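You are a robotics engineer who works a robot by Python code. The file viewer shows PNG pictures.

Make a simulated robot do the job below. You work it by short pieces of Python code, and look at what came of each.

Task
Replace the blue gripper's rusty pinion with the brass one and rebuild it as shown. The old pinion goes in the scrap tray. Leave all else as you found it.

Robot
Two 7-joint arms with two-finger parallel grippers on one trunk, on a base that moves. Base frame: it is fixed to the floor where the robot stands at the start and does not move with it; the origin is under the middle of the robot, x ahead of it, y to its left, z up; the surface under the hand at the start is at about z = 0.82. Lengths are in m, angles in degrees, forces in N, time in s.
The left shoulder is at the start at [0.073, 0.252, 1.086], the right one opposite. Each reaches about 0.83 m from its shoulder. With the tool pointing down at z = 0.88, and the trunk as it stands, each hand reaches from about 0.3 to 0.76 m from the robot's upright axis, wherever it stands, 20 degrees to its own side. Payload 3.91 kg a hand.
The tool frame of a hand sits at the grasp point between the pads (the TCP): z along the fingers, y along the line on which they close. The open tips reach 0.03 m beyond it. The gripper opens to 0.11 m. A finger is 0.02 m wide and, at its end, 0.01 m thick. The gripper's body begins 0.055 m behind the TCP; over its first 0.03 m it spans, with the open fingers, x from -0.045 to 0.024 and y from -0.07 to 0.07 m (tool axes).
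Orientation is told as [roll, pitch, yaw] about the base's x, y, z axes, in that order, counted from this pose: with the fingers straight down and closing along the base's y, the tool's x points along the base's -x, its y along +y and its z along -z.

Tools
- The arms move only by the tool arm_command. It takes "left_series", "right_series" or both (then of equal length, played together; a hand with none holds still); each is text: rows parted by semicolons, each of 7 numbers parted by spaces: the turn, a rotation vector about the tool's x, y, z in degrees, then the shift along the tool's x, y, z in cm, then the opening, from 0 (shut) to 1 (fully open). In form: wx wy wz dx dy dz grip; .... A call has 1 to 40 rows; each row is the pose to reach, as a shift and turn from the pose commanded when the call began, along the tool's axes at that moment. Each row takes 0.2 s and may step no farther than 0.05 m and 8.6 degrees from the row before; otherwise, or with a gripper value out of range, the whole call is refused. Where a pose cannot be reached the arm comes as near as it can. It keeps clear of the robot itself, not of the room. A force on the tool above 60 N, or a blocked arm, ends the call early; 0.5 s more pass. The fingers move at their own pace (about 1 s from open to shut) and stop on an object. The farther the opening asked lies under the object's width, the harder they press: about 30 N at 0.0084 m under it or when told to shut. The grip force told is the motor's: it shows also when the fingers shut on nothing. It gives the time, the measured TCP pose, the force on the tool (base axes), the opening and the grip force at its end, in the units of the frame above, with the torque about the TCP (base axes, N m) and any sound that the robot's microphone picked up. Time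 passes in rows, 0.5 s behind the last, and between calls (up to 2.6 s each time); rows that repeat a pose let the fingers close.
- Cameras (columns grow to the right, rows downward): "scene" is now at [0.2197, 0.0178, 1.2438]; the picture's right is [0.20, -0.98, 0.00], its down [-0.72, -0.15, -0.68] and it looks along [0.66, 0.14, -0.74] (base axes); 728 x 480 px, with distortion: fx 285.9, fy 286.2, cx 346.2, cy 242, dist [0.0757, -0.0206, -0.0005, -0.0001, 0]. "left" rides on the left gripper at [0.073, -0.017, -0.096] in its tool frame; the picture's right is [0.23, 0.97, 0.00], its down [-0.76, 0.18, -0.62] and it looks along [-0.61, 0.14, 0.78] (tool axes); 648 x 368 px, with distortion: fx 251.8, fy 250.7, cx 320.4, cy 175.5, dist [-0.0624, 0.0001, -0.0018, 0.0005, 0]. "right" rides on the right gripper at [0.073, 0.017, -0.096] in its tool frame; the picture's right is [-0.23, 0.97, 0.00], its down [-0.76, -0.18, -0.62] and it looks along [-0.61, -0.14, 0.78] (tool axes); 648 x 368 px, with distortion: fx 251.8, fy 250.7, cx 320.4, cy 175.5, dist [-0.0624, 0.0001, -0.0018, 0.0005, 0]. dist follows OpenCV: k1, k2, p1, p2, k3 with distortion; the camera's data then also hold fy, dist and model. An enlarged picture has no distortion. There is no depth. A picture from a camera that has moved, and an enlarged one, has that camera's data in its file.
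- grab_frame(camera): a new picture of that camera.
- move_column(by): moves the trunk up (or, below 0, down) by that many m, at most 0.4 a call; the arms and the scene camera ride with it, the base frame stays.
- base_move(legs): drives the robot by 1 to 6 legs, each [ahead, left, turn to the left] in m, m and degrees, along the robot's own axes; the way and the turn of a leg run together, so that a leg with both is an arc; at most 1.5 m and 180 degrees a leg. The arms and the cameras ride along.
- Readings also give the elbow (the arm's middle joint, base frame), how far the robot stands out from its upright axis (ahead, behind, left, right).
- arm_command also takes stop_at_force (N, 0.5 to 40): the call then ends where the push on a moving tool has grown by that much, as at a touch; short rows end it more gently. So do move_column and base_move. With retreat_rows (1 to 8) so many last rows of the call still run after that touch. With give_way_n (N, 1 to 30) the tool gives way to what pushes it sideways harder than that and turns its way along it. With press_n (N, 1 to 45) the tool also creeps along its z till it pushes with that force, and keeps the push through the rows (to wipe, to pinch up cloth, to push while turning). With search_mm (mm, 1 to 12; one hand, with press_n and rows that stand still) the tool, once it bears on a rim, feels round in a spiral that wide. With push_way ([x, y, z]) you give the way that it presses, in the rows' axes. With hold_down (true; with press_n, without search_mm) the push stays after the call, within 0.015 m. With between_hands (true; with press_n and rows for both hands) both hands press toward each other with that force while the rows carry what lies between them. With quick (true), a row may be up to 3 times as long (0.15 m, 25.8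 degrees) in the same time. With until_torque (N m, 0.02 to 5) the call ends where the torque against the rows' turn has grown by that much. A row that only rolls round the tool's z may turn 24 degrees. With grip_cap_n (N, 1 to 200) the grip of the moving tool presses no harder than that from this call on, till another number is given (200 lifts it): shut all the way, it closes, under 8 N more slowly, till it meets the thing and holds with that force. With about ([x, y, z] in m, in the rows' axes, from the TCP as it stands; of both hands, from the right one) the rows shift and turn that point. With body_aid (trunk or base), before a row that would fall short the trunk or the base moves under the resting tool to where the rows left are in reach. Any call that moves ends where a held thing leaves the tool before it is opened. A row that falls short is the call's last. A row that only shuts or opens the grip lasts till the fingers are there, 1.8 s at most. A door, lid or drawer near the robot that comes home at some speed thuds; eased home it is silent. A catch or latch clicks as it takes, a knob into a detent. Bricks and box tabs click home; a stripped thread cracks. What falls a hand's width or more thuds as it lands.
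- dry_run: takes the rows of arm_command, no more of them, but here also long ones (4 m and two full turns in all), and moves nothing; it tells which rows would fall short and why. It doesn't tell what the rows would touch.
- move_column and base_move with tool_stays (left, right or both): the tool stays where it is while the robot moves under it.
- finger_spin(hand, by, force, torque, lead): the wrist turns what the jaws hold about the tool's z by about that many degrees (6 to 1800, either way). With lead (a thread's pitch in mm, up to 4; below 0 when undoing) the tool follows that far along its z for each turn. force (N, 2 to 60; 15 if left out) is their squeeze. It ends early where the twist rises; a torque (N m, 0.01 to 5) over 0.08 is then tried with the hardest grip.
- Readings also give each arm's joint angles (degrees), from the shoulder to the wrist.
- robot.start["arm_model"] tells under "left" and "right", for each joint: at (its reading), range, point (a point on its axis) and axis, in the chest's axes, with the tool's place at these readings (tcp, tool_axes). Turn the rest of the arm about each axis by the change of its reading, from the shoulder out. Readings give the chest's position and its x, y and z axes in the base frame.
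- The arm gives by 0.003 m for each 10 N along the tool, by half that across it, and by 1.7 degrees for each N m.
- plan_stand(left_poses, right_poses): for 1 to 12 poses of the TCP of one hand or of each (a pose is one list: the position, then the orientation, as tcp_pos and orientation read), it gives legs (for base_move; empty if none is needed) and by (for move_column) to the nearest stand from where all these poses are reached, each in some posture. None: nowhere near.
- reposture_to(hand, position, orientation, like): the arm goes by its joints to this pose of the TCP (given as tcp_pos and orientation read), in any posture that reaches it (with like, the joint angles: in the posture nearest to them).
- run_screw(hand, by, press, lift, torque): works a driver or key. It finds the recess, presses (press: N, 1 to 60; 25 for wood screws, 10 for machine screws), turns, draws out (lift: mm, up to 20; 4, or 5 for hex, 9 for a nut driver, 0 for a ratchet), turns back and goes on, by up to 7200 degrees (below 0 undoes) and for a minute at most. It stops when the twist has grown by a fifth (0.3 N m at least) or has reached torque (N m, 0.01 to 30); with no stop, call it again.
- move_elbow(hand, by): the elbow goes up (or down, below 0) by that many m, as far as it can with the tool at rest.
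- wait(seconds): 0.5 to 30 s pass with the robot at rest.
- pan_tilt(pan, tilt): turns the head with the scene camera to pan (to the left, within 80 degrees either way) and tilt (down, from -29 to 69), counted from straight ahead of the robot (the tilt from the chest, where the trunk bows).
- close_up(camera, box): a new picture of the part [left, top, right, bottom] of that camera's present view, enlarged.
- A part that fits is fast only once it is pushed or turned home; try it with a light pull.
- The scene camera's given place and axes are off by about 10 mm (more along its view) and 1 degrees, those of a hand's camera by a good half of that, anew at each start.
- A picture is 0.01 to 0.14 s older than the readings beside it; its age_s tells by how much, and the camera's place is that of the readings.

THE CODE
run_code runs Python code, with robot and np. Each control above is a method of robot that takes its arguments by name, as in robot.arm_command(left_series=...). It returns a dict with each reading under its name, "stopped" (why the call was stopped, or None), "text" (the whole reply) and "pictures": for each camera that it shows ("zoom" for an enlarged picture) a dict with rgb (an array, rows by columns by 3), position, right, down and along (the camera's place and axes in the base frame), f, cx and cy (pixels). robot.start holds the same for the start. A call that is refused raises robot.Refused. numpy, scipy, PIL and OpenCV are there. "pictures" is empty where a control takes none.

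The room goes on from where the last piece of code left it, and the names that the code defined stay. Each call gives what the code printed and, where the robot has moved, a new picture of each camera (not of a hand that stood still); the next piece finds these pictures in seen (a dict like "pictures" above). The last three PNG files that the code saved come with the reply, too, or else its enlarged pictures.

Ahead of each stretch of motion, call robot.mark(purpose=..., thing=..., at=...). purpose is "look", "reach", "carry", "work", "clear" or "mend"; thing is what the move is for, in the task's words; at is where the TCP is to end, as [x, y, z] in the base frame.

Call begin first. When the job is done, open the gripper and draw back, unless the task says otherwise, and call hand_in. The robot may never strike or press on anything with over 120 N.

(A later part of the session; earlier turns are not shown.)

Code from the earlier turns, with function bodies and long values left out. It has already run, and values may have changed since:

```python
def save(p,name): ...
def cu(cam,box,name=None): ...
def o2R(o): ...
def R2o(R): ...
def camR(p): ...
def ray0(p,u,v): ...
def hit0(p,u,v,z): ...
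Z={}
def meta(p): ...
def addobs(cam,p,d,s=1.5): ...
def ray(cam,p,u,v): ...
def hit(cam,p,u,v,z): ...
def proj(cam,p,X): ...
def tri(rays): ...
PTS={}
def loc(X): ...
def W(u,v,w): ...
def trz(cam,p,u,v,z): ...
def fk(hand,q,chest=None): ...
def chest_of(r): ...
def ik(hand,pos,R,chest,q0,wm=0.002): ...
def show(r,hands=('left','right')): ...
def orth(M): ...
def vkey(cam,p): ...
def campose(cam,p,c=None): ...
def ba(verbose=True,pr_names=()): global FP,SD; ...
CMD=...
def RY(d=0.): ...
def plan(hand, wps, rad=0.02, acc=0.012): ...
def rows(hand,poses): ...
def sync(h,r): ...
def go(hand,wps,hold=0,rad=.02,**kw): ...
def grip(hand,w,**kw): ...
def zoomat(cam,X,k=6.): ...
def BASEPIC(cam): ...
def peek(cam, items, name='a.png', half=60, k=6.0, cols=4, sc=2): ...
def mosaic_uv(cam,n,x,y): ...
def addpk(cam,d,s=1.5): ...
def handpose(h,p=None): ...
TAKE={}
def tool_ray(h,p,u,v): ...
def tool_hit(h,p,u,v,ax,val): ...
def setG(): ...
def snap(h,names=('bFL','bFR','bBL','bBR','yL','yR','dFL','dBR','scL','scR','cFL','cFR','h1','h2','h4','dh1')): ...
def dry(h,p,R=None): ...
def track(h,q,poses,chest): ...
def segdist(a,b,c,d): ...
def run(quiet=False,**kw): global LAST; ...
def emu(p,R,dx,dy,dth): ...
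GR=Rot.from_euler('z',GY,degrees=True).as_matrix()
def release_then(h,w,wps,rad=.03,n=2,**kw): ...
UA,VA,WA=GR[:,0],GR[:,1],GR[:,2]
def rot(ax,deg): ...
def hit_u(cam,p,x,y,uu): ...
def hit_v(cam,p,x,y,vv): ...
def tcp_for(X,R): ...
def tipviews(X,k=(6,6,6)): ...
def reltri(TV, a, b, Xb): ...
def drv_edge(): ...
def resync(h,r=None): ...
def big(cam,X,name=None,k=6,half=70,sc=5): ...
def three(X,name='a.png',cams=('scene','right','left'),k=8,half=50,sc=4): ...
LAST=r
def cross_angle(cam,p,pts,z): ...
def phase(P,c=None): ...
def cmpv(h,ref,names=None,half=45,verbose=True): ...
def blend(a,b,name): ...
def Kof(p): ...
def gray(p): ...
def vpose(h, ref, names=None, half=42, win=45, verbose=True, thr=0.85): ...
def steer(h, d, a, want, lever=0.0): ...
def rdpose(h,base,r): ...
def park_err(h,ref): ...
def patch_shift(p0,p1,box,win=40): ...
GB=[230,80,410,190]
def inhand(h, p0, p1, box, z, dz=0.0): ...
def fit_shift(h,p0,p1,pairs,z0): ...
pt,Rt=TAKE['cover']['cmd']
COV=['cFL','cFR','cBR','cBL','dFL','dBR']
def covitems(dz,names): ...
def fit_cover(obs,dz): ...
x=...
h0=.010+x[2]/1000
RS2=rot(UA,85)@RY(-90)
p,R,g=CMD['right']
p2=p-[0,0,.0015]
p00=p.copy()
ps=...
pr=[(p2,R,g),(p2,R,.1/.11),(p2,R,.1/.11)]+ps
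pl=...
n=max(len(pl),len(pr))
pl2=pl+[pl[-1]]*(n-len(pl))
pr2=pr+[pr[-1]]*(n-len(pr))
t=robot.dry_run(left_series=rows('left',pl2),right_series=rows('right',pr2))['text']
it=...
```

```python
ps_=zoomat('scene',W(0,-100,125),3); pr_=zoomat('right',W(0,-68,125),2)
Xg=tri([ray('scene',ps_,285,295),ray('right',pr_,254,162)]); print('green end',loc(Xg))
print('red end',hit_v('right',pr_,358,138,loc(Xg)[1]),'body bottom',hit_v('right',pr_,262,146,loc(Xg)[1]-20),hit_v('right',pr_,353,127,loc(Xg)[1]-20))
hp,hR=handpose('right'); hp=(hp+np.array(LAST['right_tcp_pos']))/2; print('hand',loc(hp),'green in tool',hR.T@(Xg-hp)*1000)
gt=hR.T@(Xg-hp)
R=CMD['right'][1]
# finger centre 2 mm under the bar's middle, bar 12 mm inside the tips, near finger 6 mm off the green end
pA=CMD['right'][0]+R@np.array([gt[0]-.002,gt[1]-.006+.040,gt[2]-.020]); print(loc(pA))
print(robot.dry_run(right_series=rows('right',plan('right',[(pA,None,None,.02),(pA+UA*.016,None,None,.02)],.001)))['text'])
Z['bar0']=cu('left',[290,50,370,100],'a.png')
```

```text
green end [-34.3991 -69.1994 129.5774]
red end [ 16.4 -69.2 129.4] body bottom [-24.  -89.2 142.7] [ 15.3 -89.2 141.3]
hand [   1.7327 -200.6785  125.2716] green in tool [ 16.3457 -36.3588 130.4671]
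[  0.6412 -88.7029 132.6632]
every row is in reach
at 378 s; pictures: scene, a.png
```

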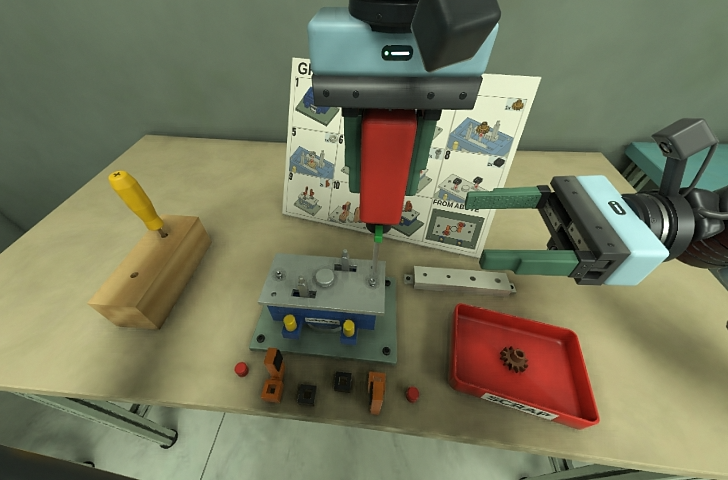

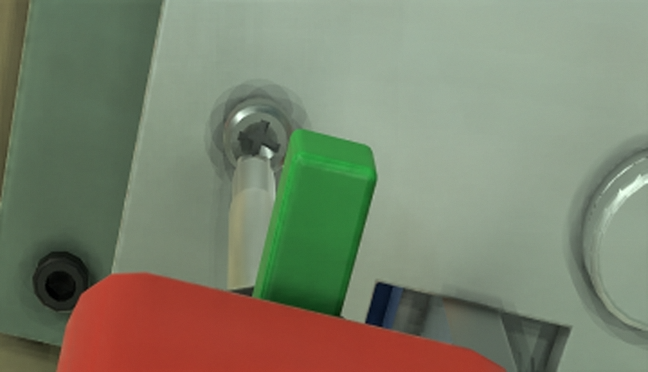

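```python
RSTB=[CMD['right'][0].copy(),CMD['right'][1].copy()]
robot.mark(purpose='reach',thing="driver's direction bar",at=list(pA))
r=go('right',[(pA,None,None,.025)])
cu('right',[200,80,440,200],'a.png')
robot.mark(purpose='work',thing="driver's direction bar",at=list(pA+UA*.015))
r=go('right',[(pA+UA*.017,None,None,.002)],stop_at_force=7)
print(r['left_wrist_force'],drv_edge())
cu('right',[200,80,440,200],'b.png'); cu('left',[290,50,370,100],'c.png');
```

```text
right n 7 cmd [  0.6 -88.7 132.7] err [-1.3  0.9 -2.4] [-0.2 -0.1 -0.1] F [ 0.5 -0.7  0. ] T [0.05 0.02 0.  ] w 0.0801 0.0 elbow [0.5462, -0.3852, 0.9729]
right n 9 cmd [ 17.6 -88.7 132.7] err [-0.2 -0.1 -1.6] [-0.3 -0.1  0. ] F [-0.4 -1.2 -0.7] T [-0.    0.04  0.09] w 0.0803 1.2 elbow [0.5521, -0.372, 0.975]
  >> ['heard: click']
[0.0, 2.2, -2.5] [198.  202.5 226.8 231.7]
at 382 s; pictures: scene, right, a.png, b.png, c.png
```

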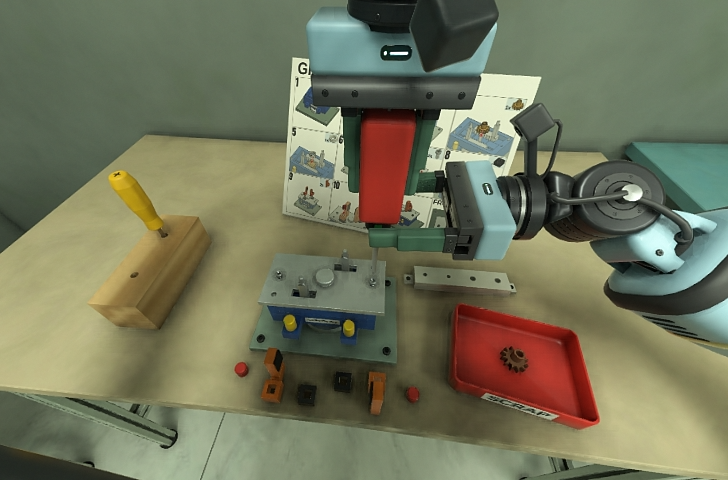

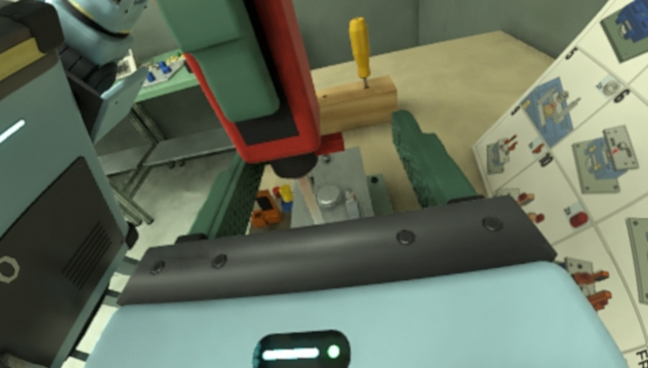

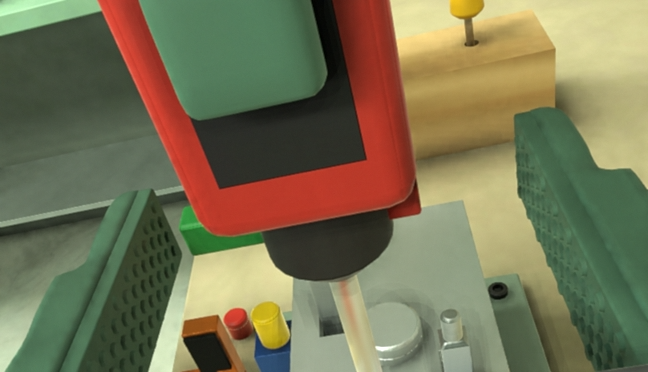

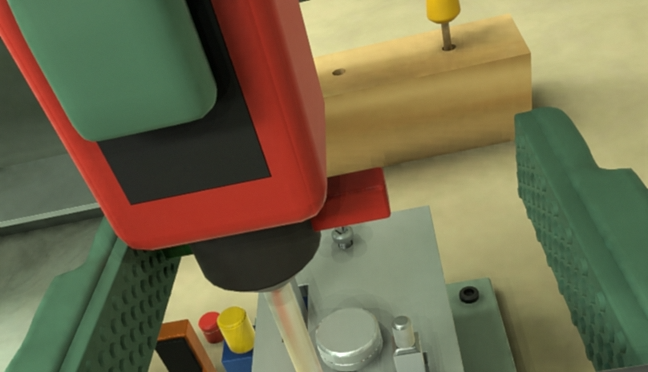

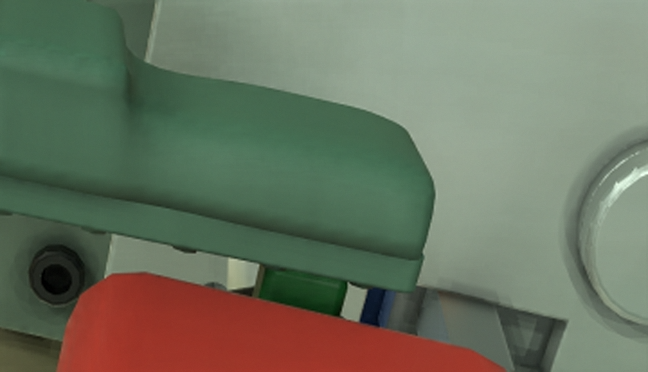

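```python
robot.mark(purpose='reach',thing='right cover screw',at=list(CMD['left'][0]-[0,0,.012]))
p=CMD['right'][0]
pr=plan('right',[(p-UA*.012,None,None,.006),(p-UA*.014-VA*.06,None,None,.02),(RSTB[0],None,None,.025)],.006)
pl=[tuple(CMD['left'])]*5+plan('left',[(CMD['left'][0]-[0,0,.010],None,None,.004)])
r=run(left=pl,right=pr)
TV=three(PTS['scR']+[0,0,.007],'a.png',k=6,half=60,sc=4); print(drv_edge())
```

```text
left n 9 cmd [ -2.2 -68.  197. ] err [ 0.8  1.4 -3.6] [-0.   0.2  0. ] F [ 0.9  0.6 -3.5] T [0.   0.   0.02] w 0.0422 30.0 elbow [0.4649, 0.3725, 1.2513]
right n 9 cmd [   3. -200.  128.] err [-1.5 -0.9 -2.7] [-0.2 -0.1 -0.1] F [1.2 0.5 0.4] T [-0.02 -0.03  0.02] w 0.0801 0.1 elbow [0.4978, -0.4491, 0.9706]
[197.7 202.4 227.1 231.8]
at 384 s; pictures: scene, right, left, a.png
```

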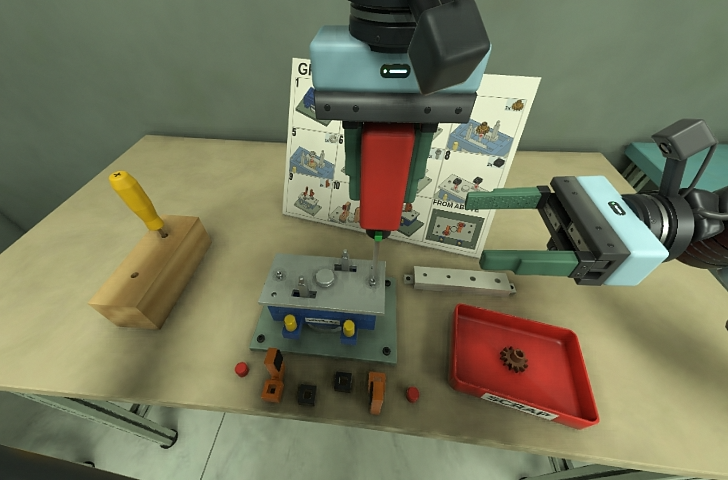

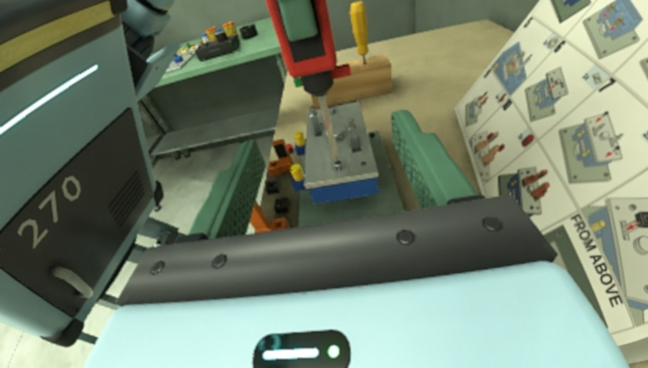

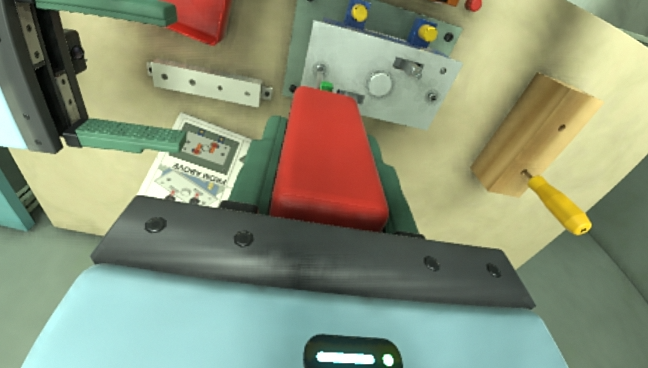

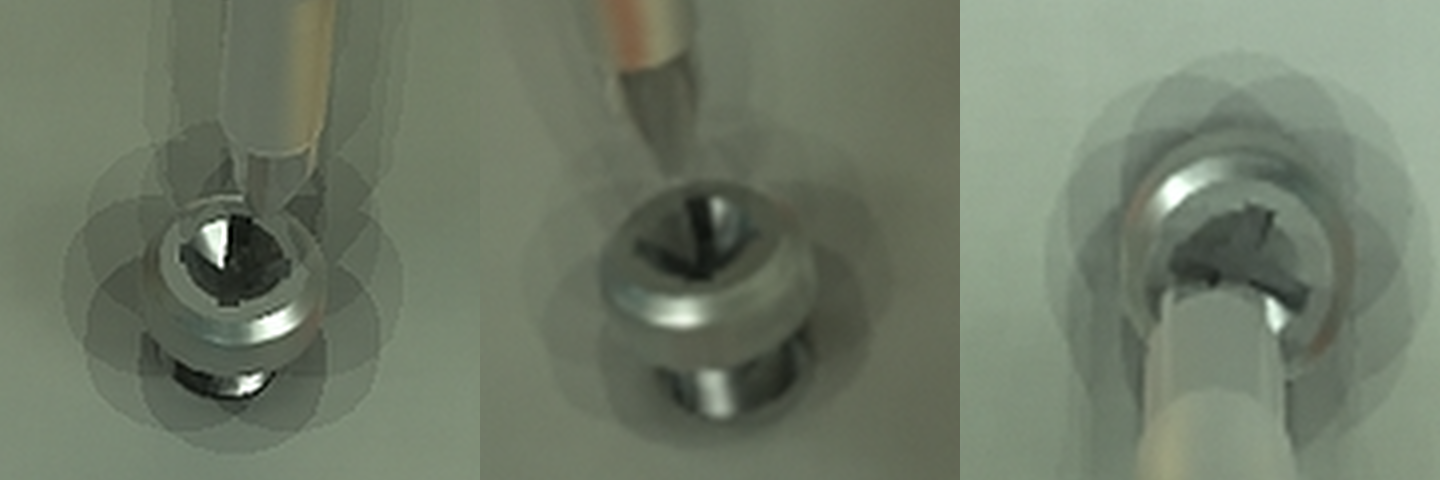

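```python
aS,_=cross_angle('scene',TV['scene'],[(240,216),(291,266),(229,304),(179,253)],PTS['scR'][2]+.0053); print('screw',aS)
Xh=PTS['scR']+[0,0,.0053]
Xt=reltri(TV,dict(scene=(270,217),right=(676-480,178)),dict(scene=(234,260),right=(698-480,243)),Xh); d=Xt-Xh; print(d@GR*1000)
TIP=CMD['left'][1].T@(Xt-CMD['left'][0]); print(TIP*1000)
TIPT=np.array([-.0015,.0001,.180])   # the tip in the hand's own frame
def move_tip(dv,dyaw,p0=None,R=None):
    p0=CMD['left'][0] if p0 is None else p0; R=CMD['left'][1] if R is None else R
    R2=rot([0,0,1],dyaw)@R; return p0+R@TIPT+dv-R2@TIPT,R2
p1,R1=move_tip(-d+[0,0,.003],28)
r=go('left',[(p1,R1,None,.003)])
TV=three(PTS['scR']+[0,0,.007],'a.png',k=6,half=60,sc=4)
```

```text
screw -2.903150176690943
miss [np.float64(0.32), np.float64(0.32)]
[-0.4254 -1.6616  5.6286]
[ -0.8049  -2.0144 181.3541]
left n 4 cmd [ -1.5 -67.  194.4] err [ 0.6  0.5 -3.6] [0.  0.3 0.2] F [ 0.2  0.  -2.6] T [-0.   -0.02  0.02] w 0.0422 30.2 elbow [0.4636, 0.3739, 1.2652]
at 386 s; pictures: scene, left, a.png
```

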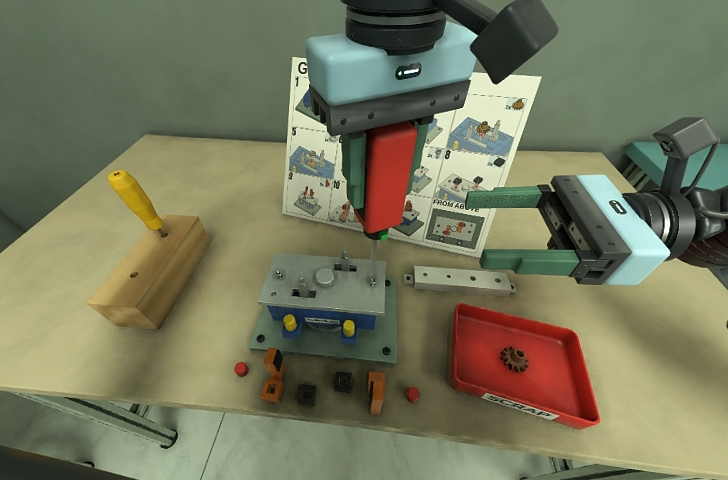

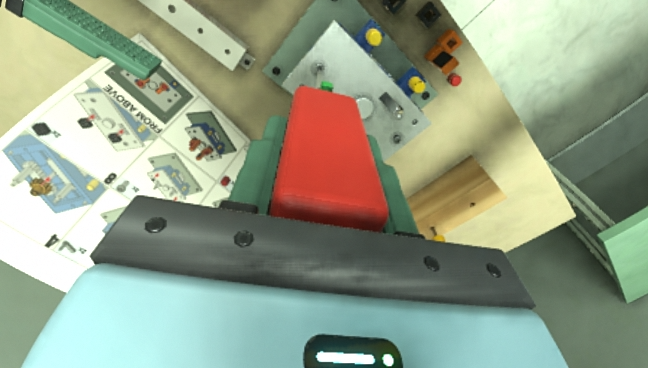

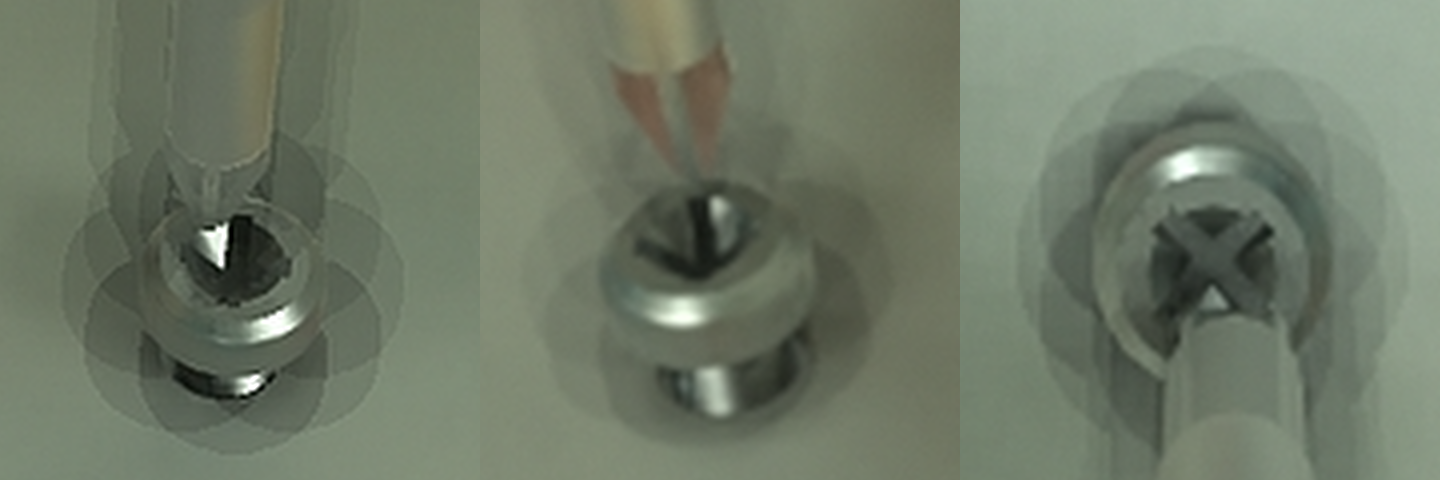

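```python
Xt=reltri(TV,dict(scene=(212,222),right=(693-480,178)),dict(scene=(233,260),right=(698-480,243)),Xh); d=Xt-Xh; print(d@GR*1000)
p=CMD['left'][0]-d*[.8,.8,0]
robot.mark(purpose='work',thing='right cover screw',at=list(p-[0,0,d[2]+.009]))
r=go('left',[(p-[0,0,d[2]-.001],None,None,.002),(p-[0,0,d[2]+.0040],None,None,.0015)],rad=.001,hold=1)
TV=three(PTS['scR']+[0,0,.007],'a.png',k=6,half=60,sc=4)
```

```text
miss [np.float64(0.01), np.float64(0.01)]
[0.3783 1.4045 3.0951]
left n 6 cmd [ -1.8 -68.1 187.3] err [ 1.2 -0.5 -2.6] [0.  0.4 0. ] F [ 0.8 -0.6 -0.5] T [ 0.04 -0.02 -0.02] w 0.0422 29.2 elbow [0.4657, 0.373, 1.2611]
at 387 s; pictures: scene, left, a.png
```

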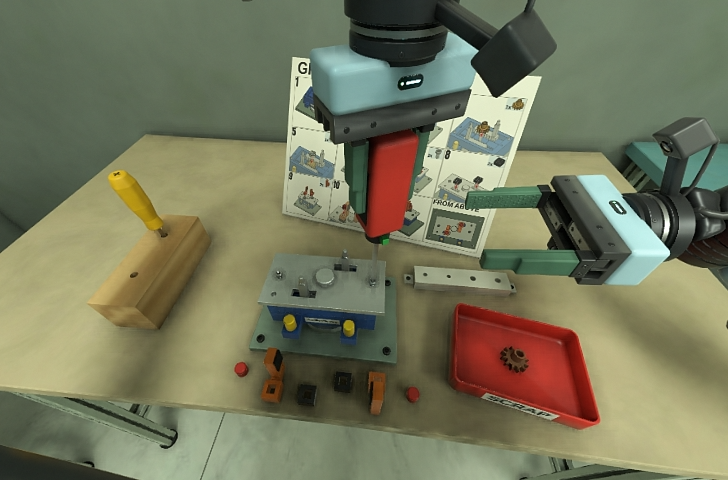

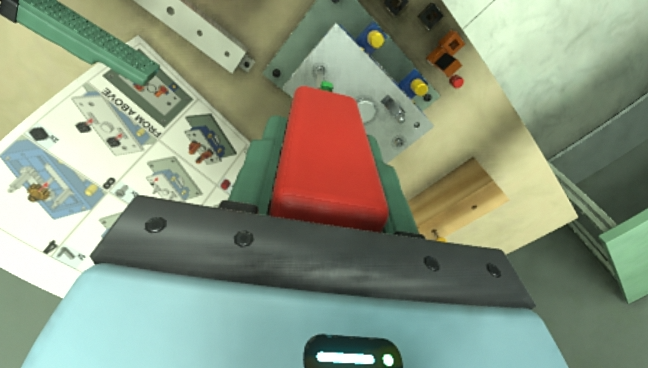

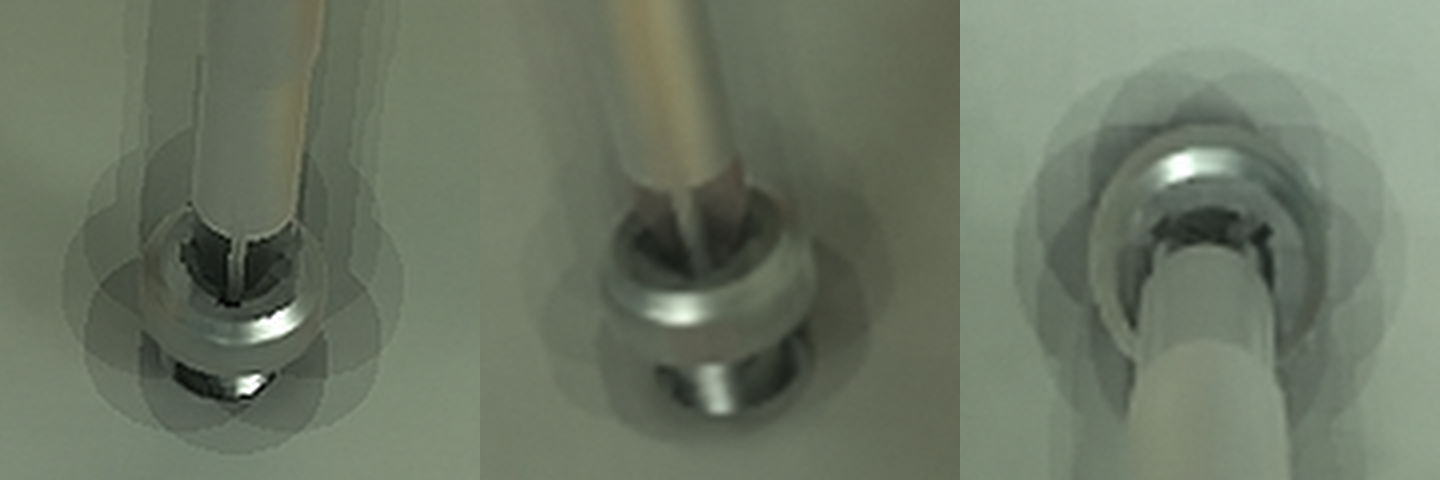

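```python
S0=[CMD['left'][0].copy(),CMD['left'][1].copy()]
r=run(left=[tuple(CMD['left'])]*18,press_n=13); print(r['time_s'],loc(r['left_tcp_pos']),r['left_orientation'])
TV=three(PTS['scR']+[0,0,.004],'a.png',k=6,half=60,sc=4); print(drv_edge())
```

```text
left n 18 cmd [ -2.  -66.7 176.3] err [-0.2  0.1  2.5] [-0.1  0.3  0. ] F [-1.1  1.   8.5] T [0.14 0.08 0.05] w 0.0422 30.0 elbow [0.4641, 0.3717, 1.2577]
390.7 [ -2.1478 -66.5354 178.8212] [0.1, 0.3, 41.8]
[197.6 202.3 227.1 231.8]
at 391 s; pictures: scene, left, a.png
```

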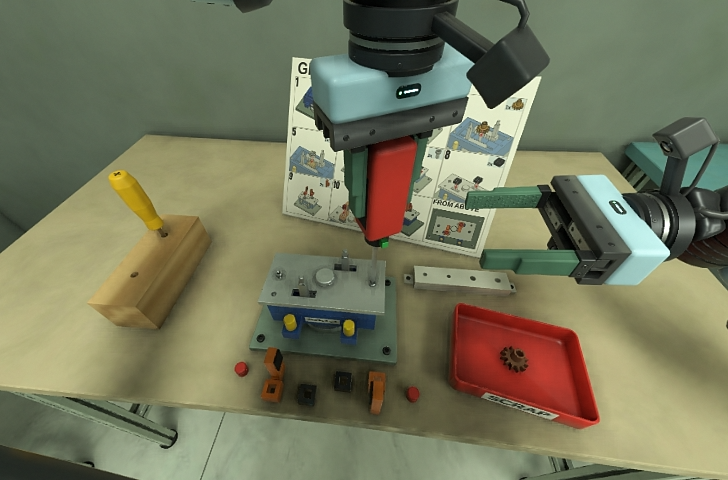

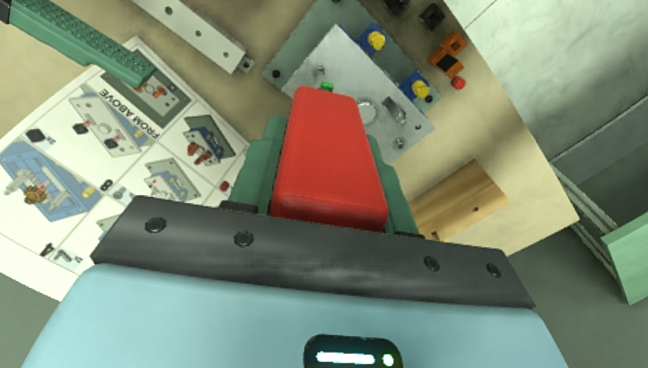

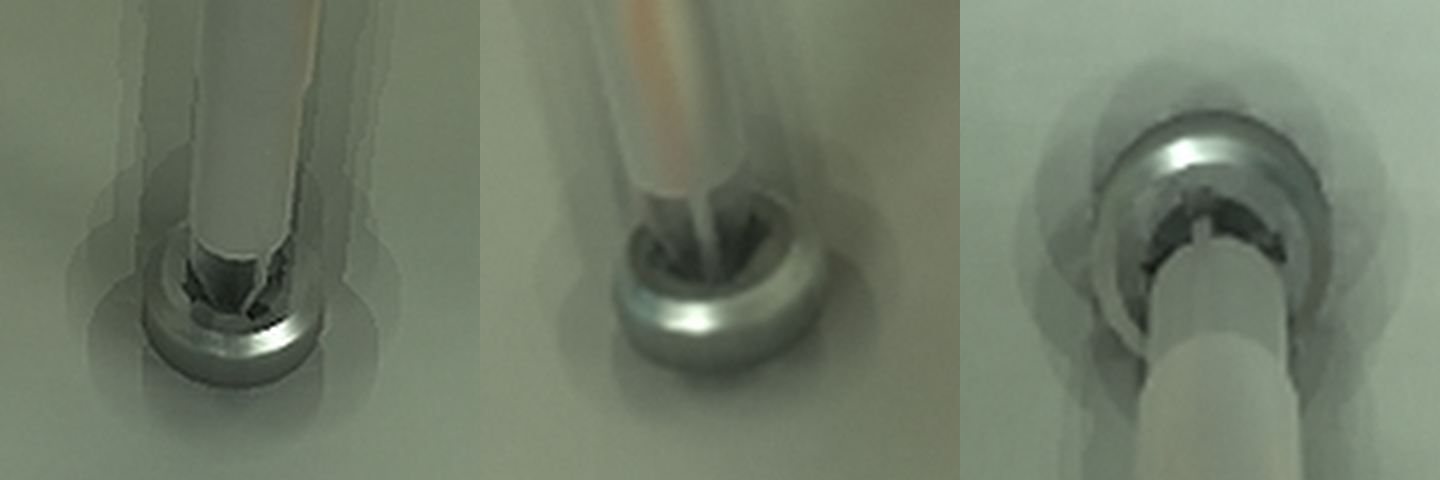

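```python
CMD['left'][0][:2]=S0[0][:2]; CMD['left'][1]=S0[1].copy()
p=CMD['left'][0]-[0,0,.0015]
r=run(left=[(p,S0[1],0)]*6); print(r['time_s'],loc(r['left_tcp_pos']),r['left_orientation'])
TV=three(PTS['scR']+[0,0,.004],'a.png',k=6,half=60,sc=4); print(drv_edge())
```

```text
left n 6 cmd [ -1.8 -68.1 174.8] err [ 0.9 -1.5  3.4] [0.2 0.3 0.6] F [ 0.1  1.5 11.6] T [0.27 0.03 0.48] w 0.0422 29.5 elbow [0.4649, 0.3702, 1.2574]
394.5 [ -0.945  -69.61   178.2212] [0.4, 0.1, 42.4]
[200.7 205.3 229.  233.6]
at 395 s; pictures: scene, a.png
```

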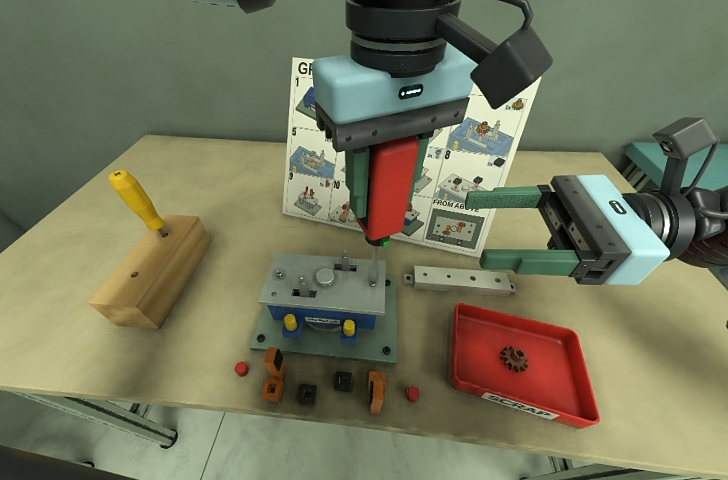

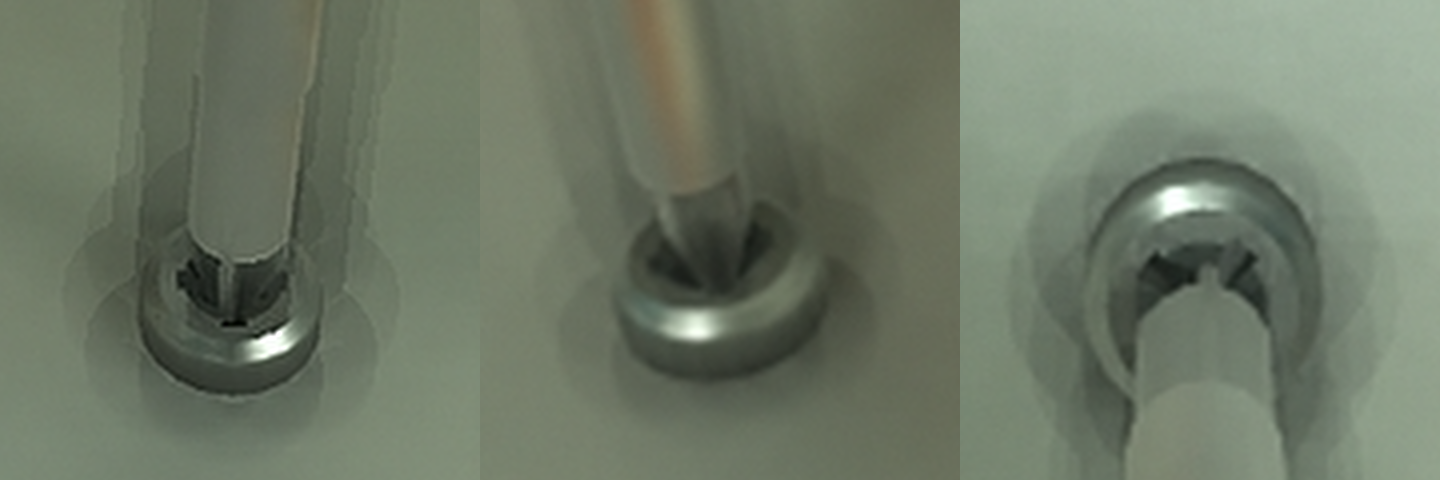

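```python
p=CMD['left'][0].copy()
robot.mark(purpose='clear',thing='right cover screw',at=list(p+[0,0,.022]))
r=go('left',[(p+[0,0,.022],None,None,.008)]); print(r['time_s'],drv_edge())
TV=three(PTS['scR']+[0,0,.006],'a.png',k=6,half=60,sc=4)
TR=three(PTS['scL']+[0,0,.005],'b.png',k=6,half=60,sc=4)
```

```text
left n 4 cmd [ -1.8 -68.1 196.8] err [-0.1 -1.  -1.1] [-0.1  0.3  0. ] F [ 1.2 -0.1 -2.8] T [-0.02 -0.03  0.02] w 0.0422 30.6 elbow [0.4618, 0.3713, 1.2672]
396.2 [201.  205.4 229.3 233.9]
at 396 s; pictures: scene, left, a.png, b.png
```

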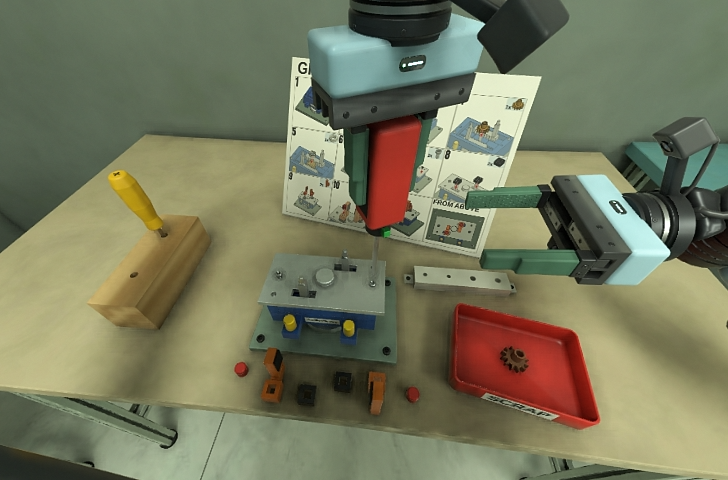

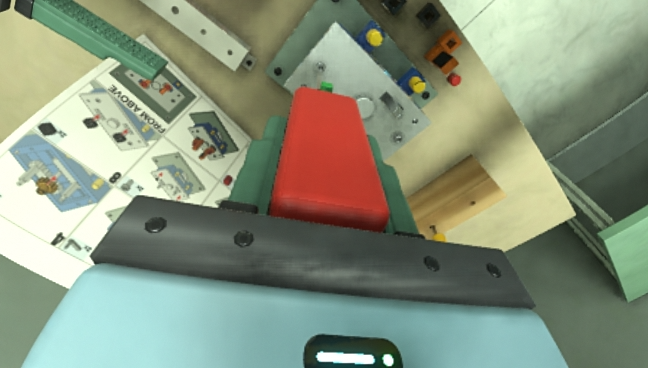

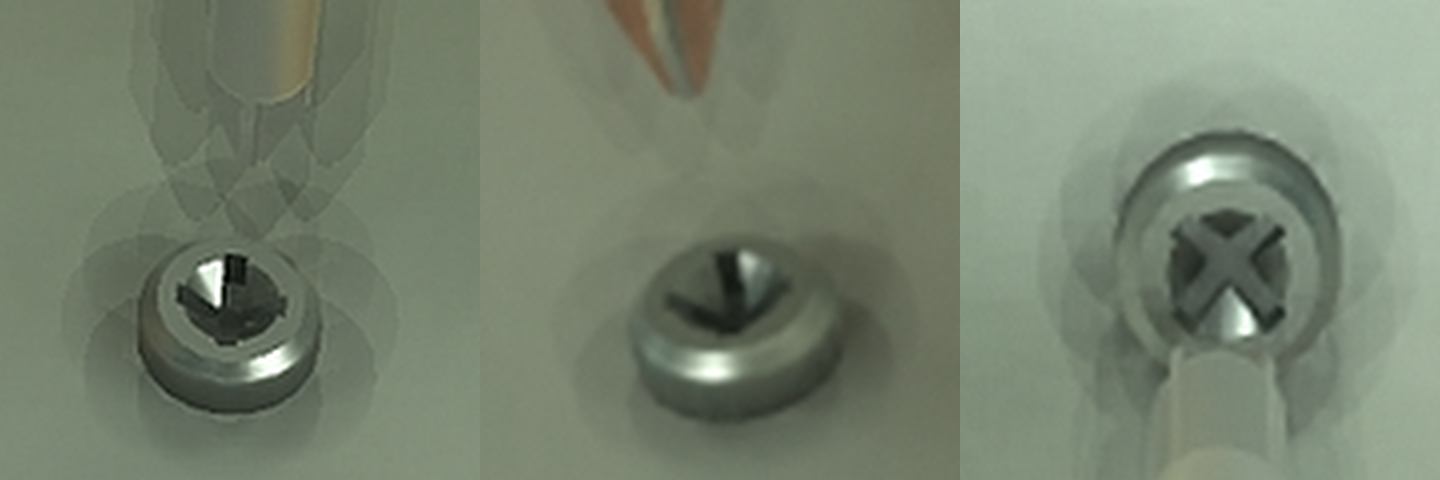

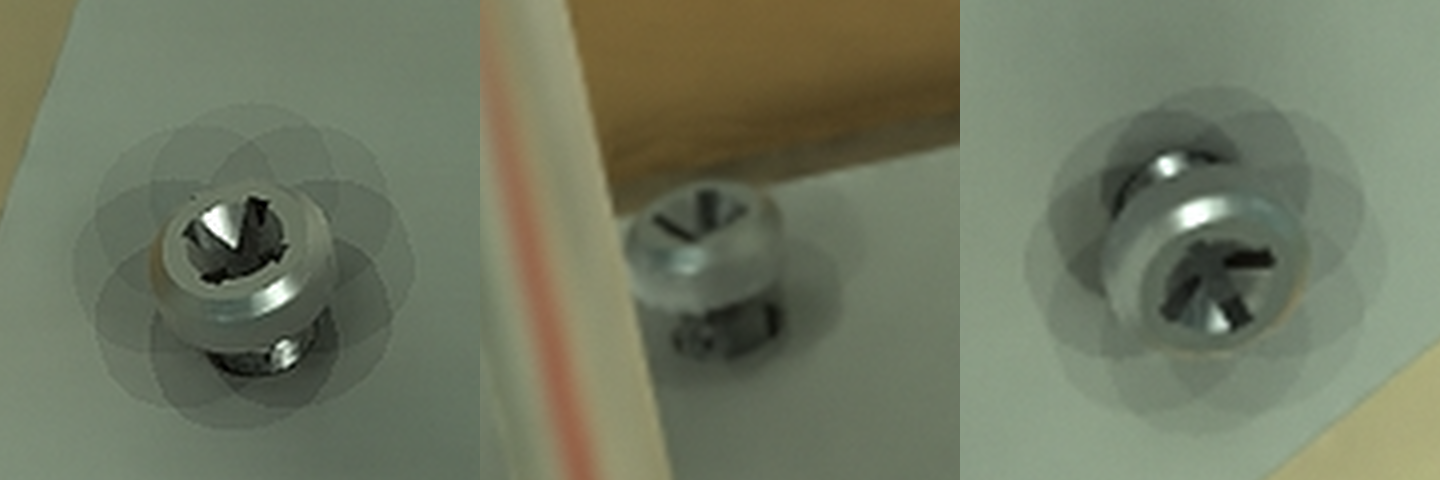

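```python
aR,_=cross_angle('scene',TV['scene'],[(236,256),(287,304),(227,343),(177,294)],PTS['scR'][2]); aL,_=cross_angle('scene',TR['scene'],[(261,200),(285,256),(210,281),(186,231)],PTS['scL'][2]+.0053); print(aR,aL)
XhL=PTS['scL']+[0,0,.0056]
Xt=reltri(TV,dict(scene=(256,170),right=(686-480,98)),dict(scene=(232,299),right=(730-480,293)),PTS['scR']); print((Xt-PTS['scR'])@GR*1000)
tip_now=PTS['scR']+[0,0,.0165]; tip_now[:2]=Xt[:2]; tip_now[2]=Xt[2]
p1,R1=move_tip(XhL+[0,0,.005]-tip_now,aL-aR)
robot.mark(purpose='reach',thing='left cover screw',at=list(p1))
p=CMD['left'][0]
r=go('left',[(p+VA*.025+[0,0,.008],None,None,.02),(p1+[0,0,.014],R1,None,.025),(p1,None,None,.006)],rad=.012)
TV=three(PTS['scL']+[0,0,.007],'a.png',k=6,half=60,sc=4)
```

```text
-1.5157193059150784 -12.102987633019513
miss [np.float64(0.25), np.float64(0.25)]
[-0.0304 -0.5638 13.4945]
left n 10 cmd [ -1.3  68.3 193.4] err [-1.4  0.6 -1.7] [-0.1  0.   0. ] F [ 0.  -0.7 -3.5] T [-0.03 -0.03  0.02] w 0.0422 29.5 elbow [0.4025, 0.4858, 1.2359]
at 399 s; pictures: scene, left, a.png
```

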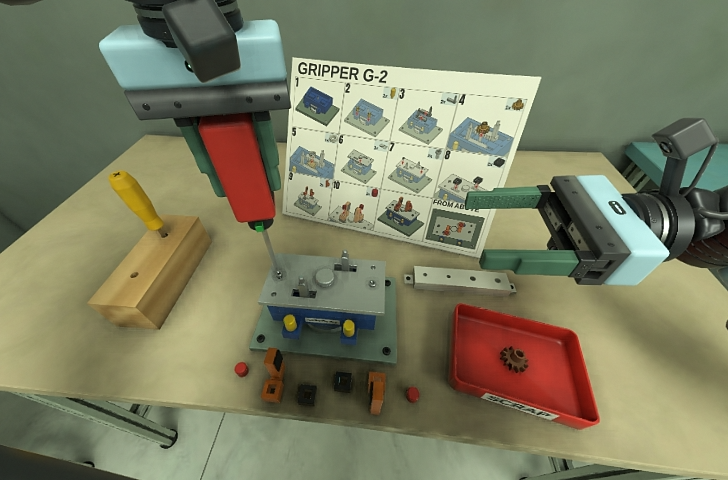

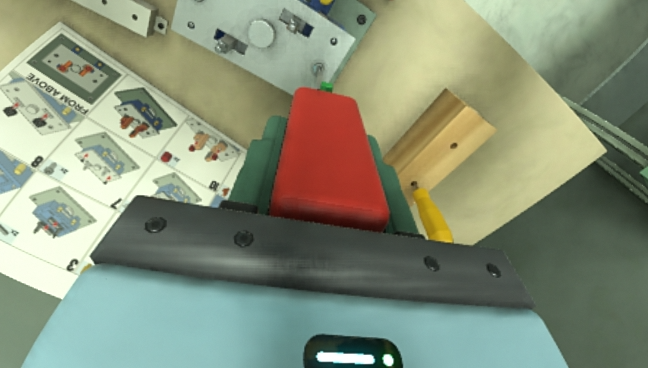

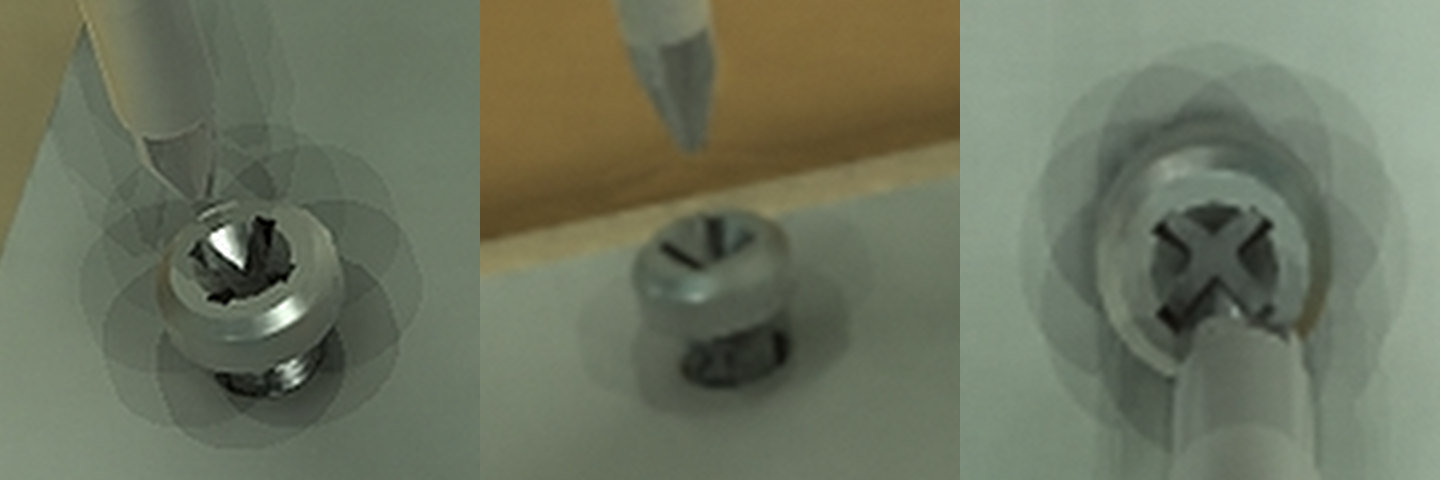

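```python
Xt=reltri(TV,dict(scene=(199,203),right=(695-480,153)),dict(scene=(242,260),right=(708-480,244)),XhL); d=Xt-XhL; print(d@GR*1000)
p=CMD['left'][0]-d*[.85,.85,0]
robot.mark(purpose='work',thing='left cover screw',at=list(p-[0,0,d[2]+.009]))
r=go('left',[(p-[0,0,d[2]-.002],None,None,.002),(p-[0,0,d[2]+.0040],None,None,.0015)],rad=.001,hold=1)
TV=three(PTS['scL']+[0,0,.007],'a.png',k=6,half=60,sc=4)
```

```text
miss [np.float64(0.24), np.float64(0.24)]
[0.1626 1.672  5.6218]
left n 7 cmd [ -1.4  66.9 183.8] err [-1.   1.8 -0.6] [-0.2 -0.   0. ] F [-0.4 -0.5  1.2] T [ 0.02 -0.    0.  ] w 0.0422 29.7 elbow [0.4001, 0.4854, 1.2317]
at 400 s; pictures: scene, left, a.png
```

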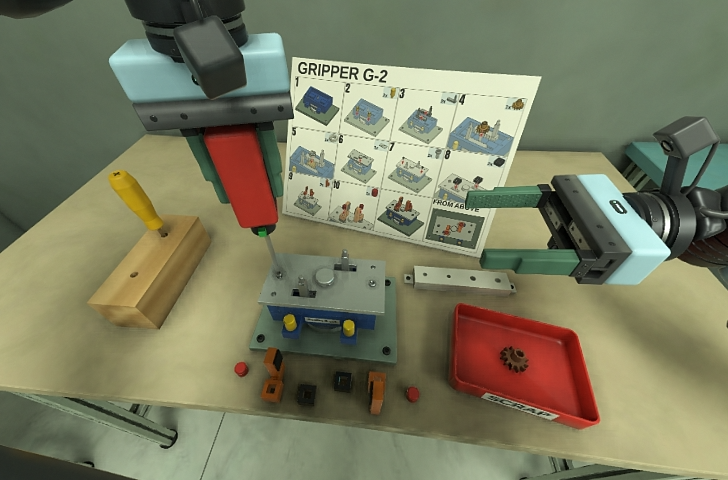

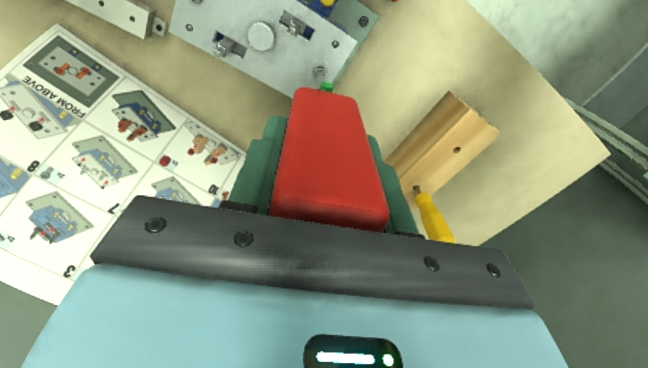

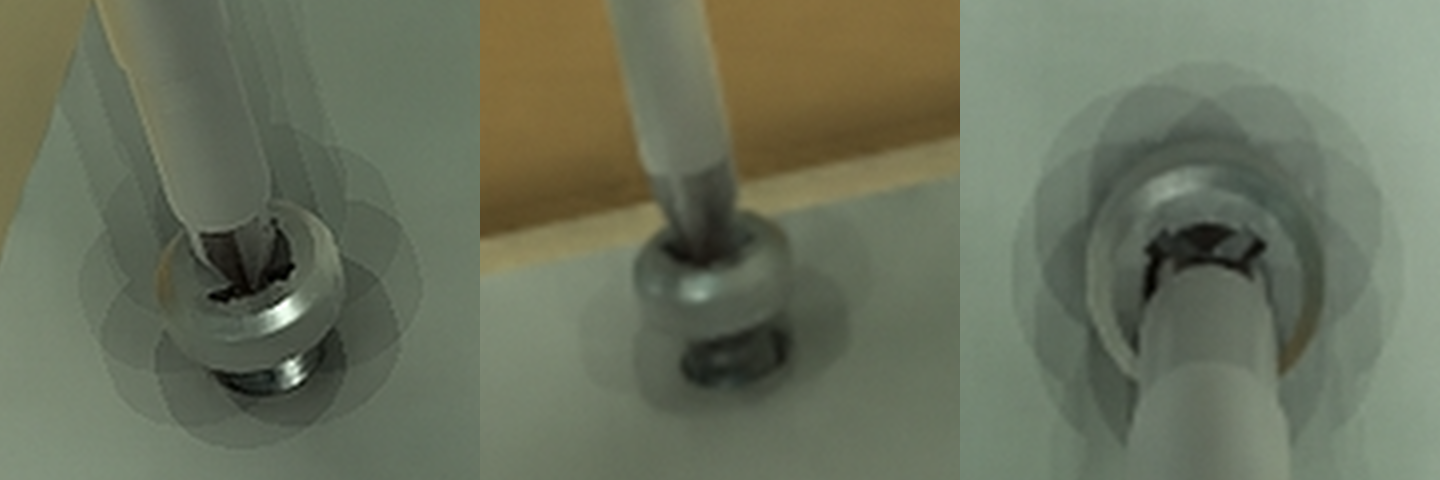

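```python
S0=[CMD['left'][0].copy(),CMD['left'][1].copy()]
def drive(n):
    r=run(left=[tuple(CMD['left'])]*n,press_n=14); print(r['time_s'],loc(r['left_tcp_pos']),r['left_ft_torque'])
    CMD['left'][0][:2]=S0[0][:2]; CMD['left'][1]=S0[1].copy(); return r
r=drive(22)
for i in range(2):
    if abs(r['left_ft_torque'][2])>.3: break
    r=drive(5)
TV=three(PTS['scL']+[0,0,.003],'a.png',k=6,half=60,sc=4)
p=CMD['left'][0].copy()
robot.mark(purpose='clear',thing='left cover screw',at=list(p+[0,0,.025]))
r=go('left',[(p+[0,0,.025],None,None,.008)]); print(r['time_s'],drv_edge())
TV=three(PTS['scL']+[0,0,.003],'b.png',k=6,half=60,sc=4)
```

```text
left n 22 cmd [ -2.9  67.2 175.2] err [-0.2  0.   3.2] [-0.1  0.1  0.2] F [-1.3  0.2 10.6] T [0.09 0.07 0.18] w 0.0422 29.9 elbow [0.404, 0.4841, 1.232]
404.7 [ -3.0409  67.2203 178.4212] [0.07, 0.09, 0.18]
left n 5 cmd [ -1.5  68.  177.1] err [-0.1 -0.   1.7] [-0.  -0.1  0.1] F [-0.5 -0.2  5.5] T [-0.28 -0.22  0.  ] w 0.0422 30.0 elbow [0.404, 0.4879, 1.2327]
405.9 [ -1.6136  68.0031 178.7212] [-0.22, -0.28, 0.0]
left n 5 cmd [ -1.4  67.6 174.1] err [-0.   0.1  4.2] [-0.1 -0.1  0.4] F [-0.1  0.9 14.1] T [0.19 0.07 0.  ] w 0.0422 30.3 elbow [0.4036, 0.4848, 1.2326]
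407.2 [ -1.3698  67.7374 178.3212] [0.17, 0.11, 0.0]
left n 4 cmd [ -1.4  66.9 199.1] err [-0.4  2.2 -2.8] [-0.1 -0.1  0. ] F [-0.4  0.5 -2.5] T [ 0.01  0.01 -0.01] w 0.0422 29.9 elbow [0.4016, 0.4816, 1.2398]
408.6 [203.2 207.7 231.6 236.3]
at 409 s; pictures: scene, left, a.png, b.png
```

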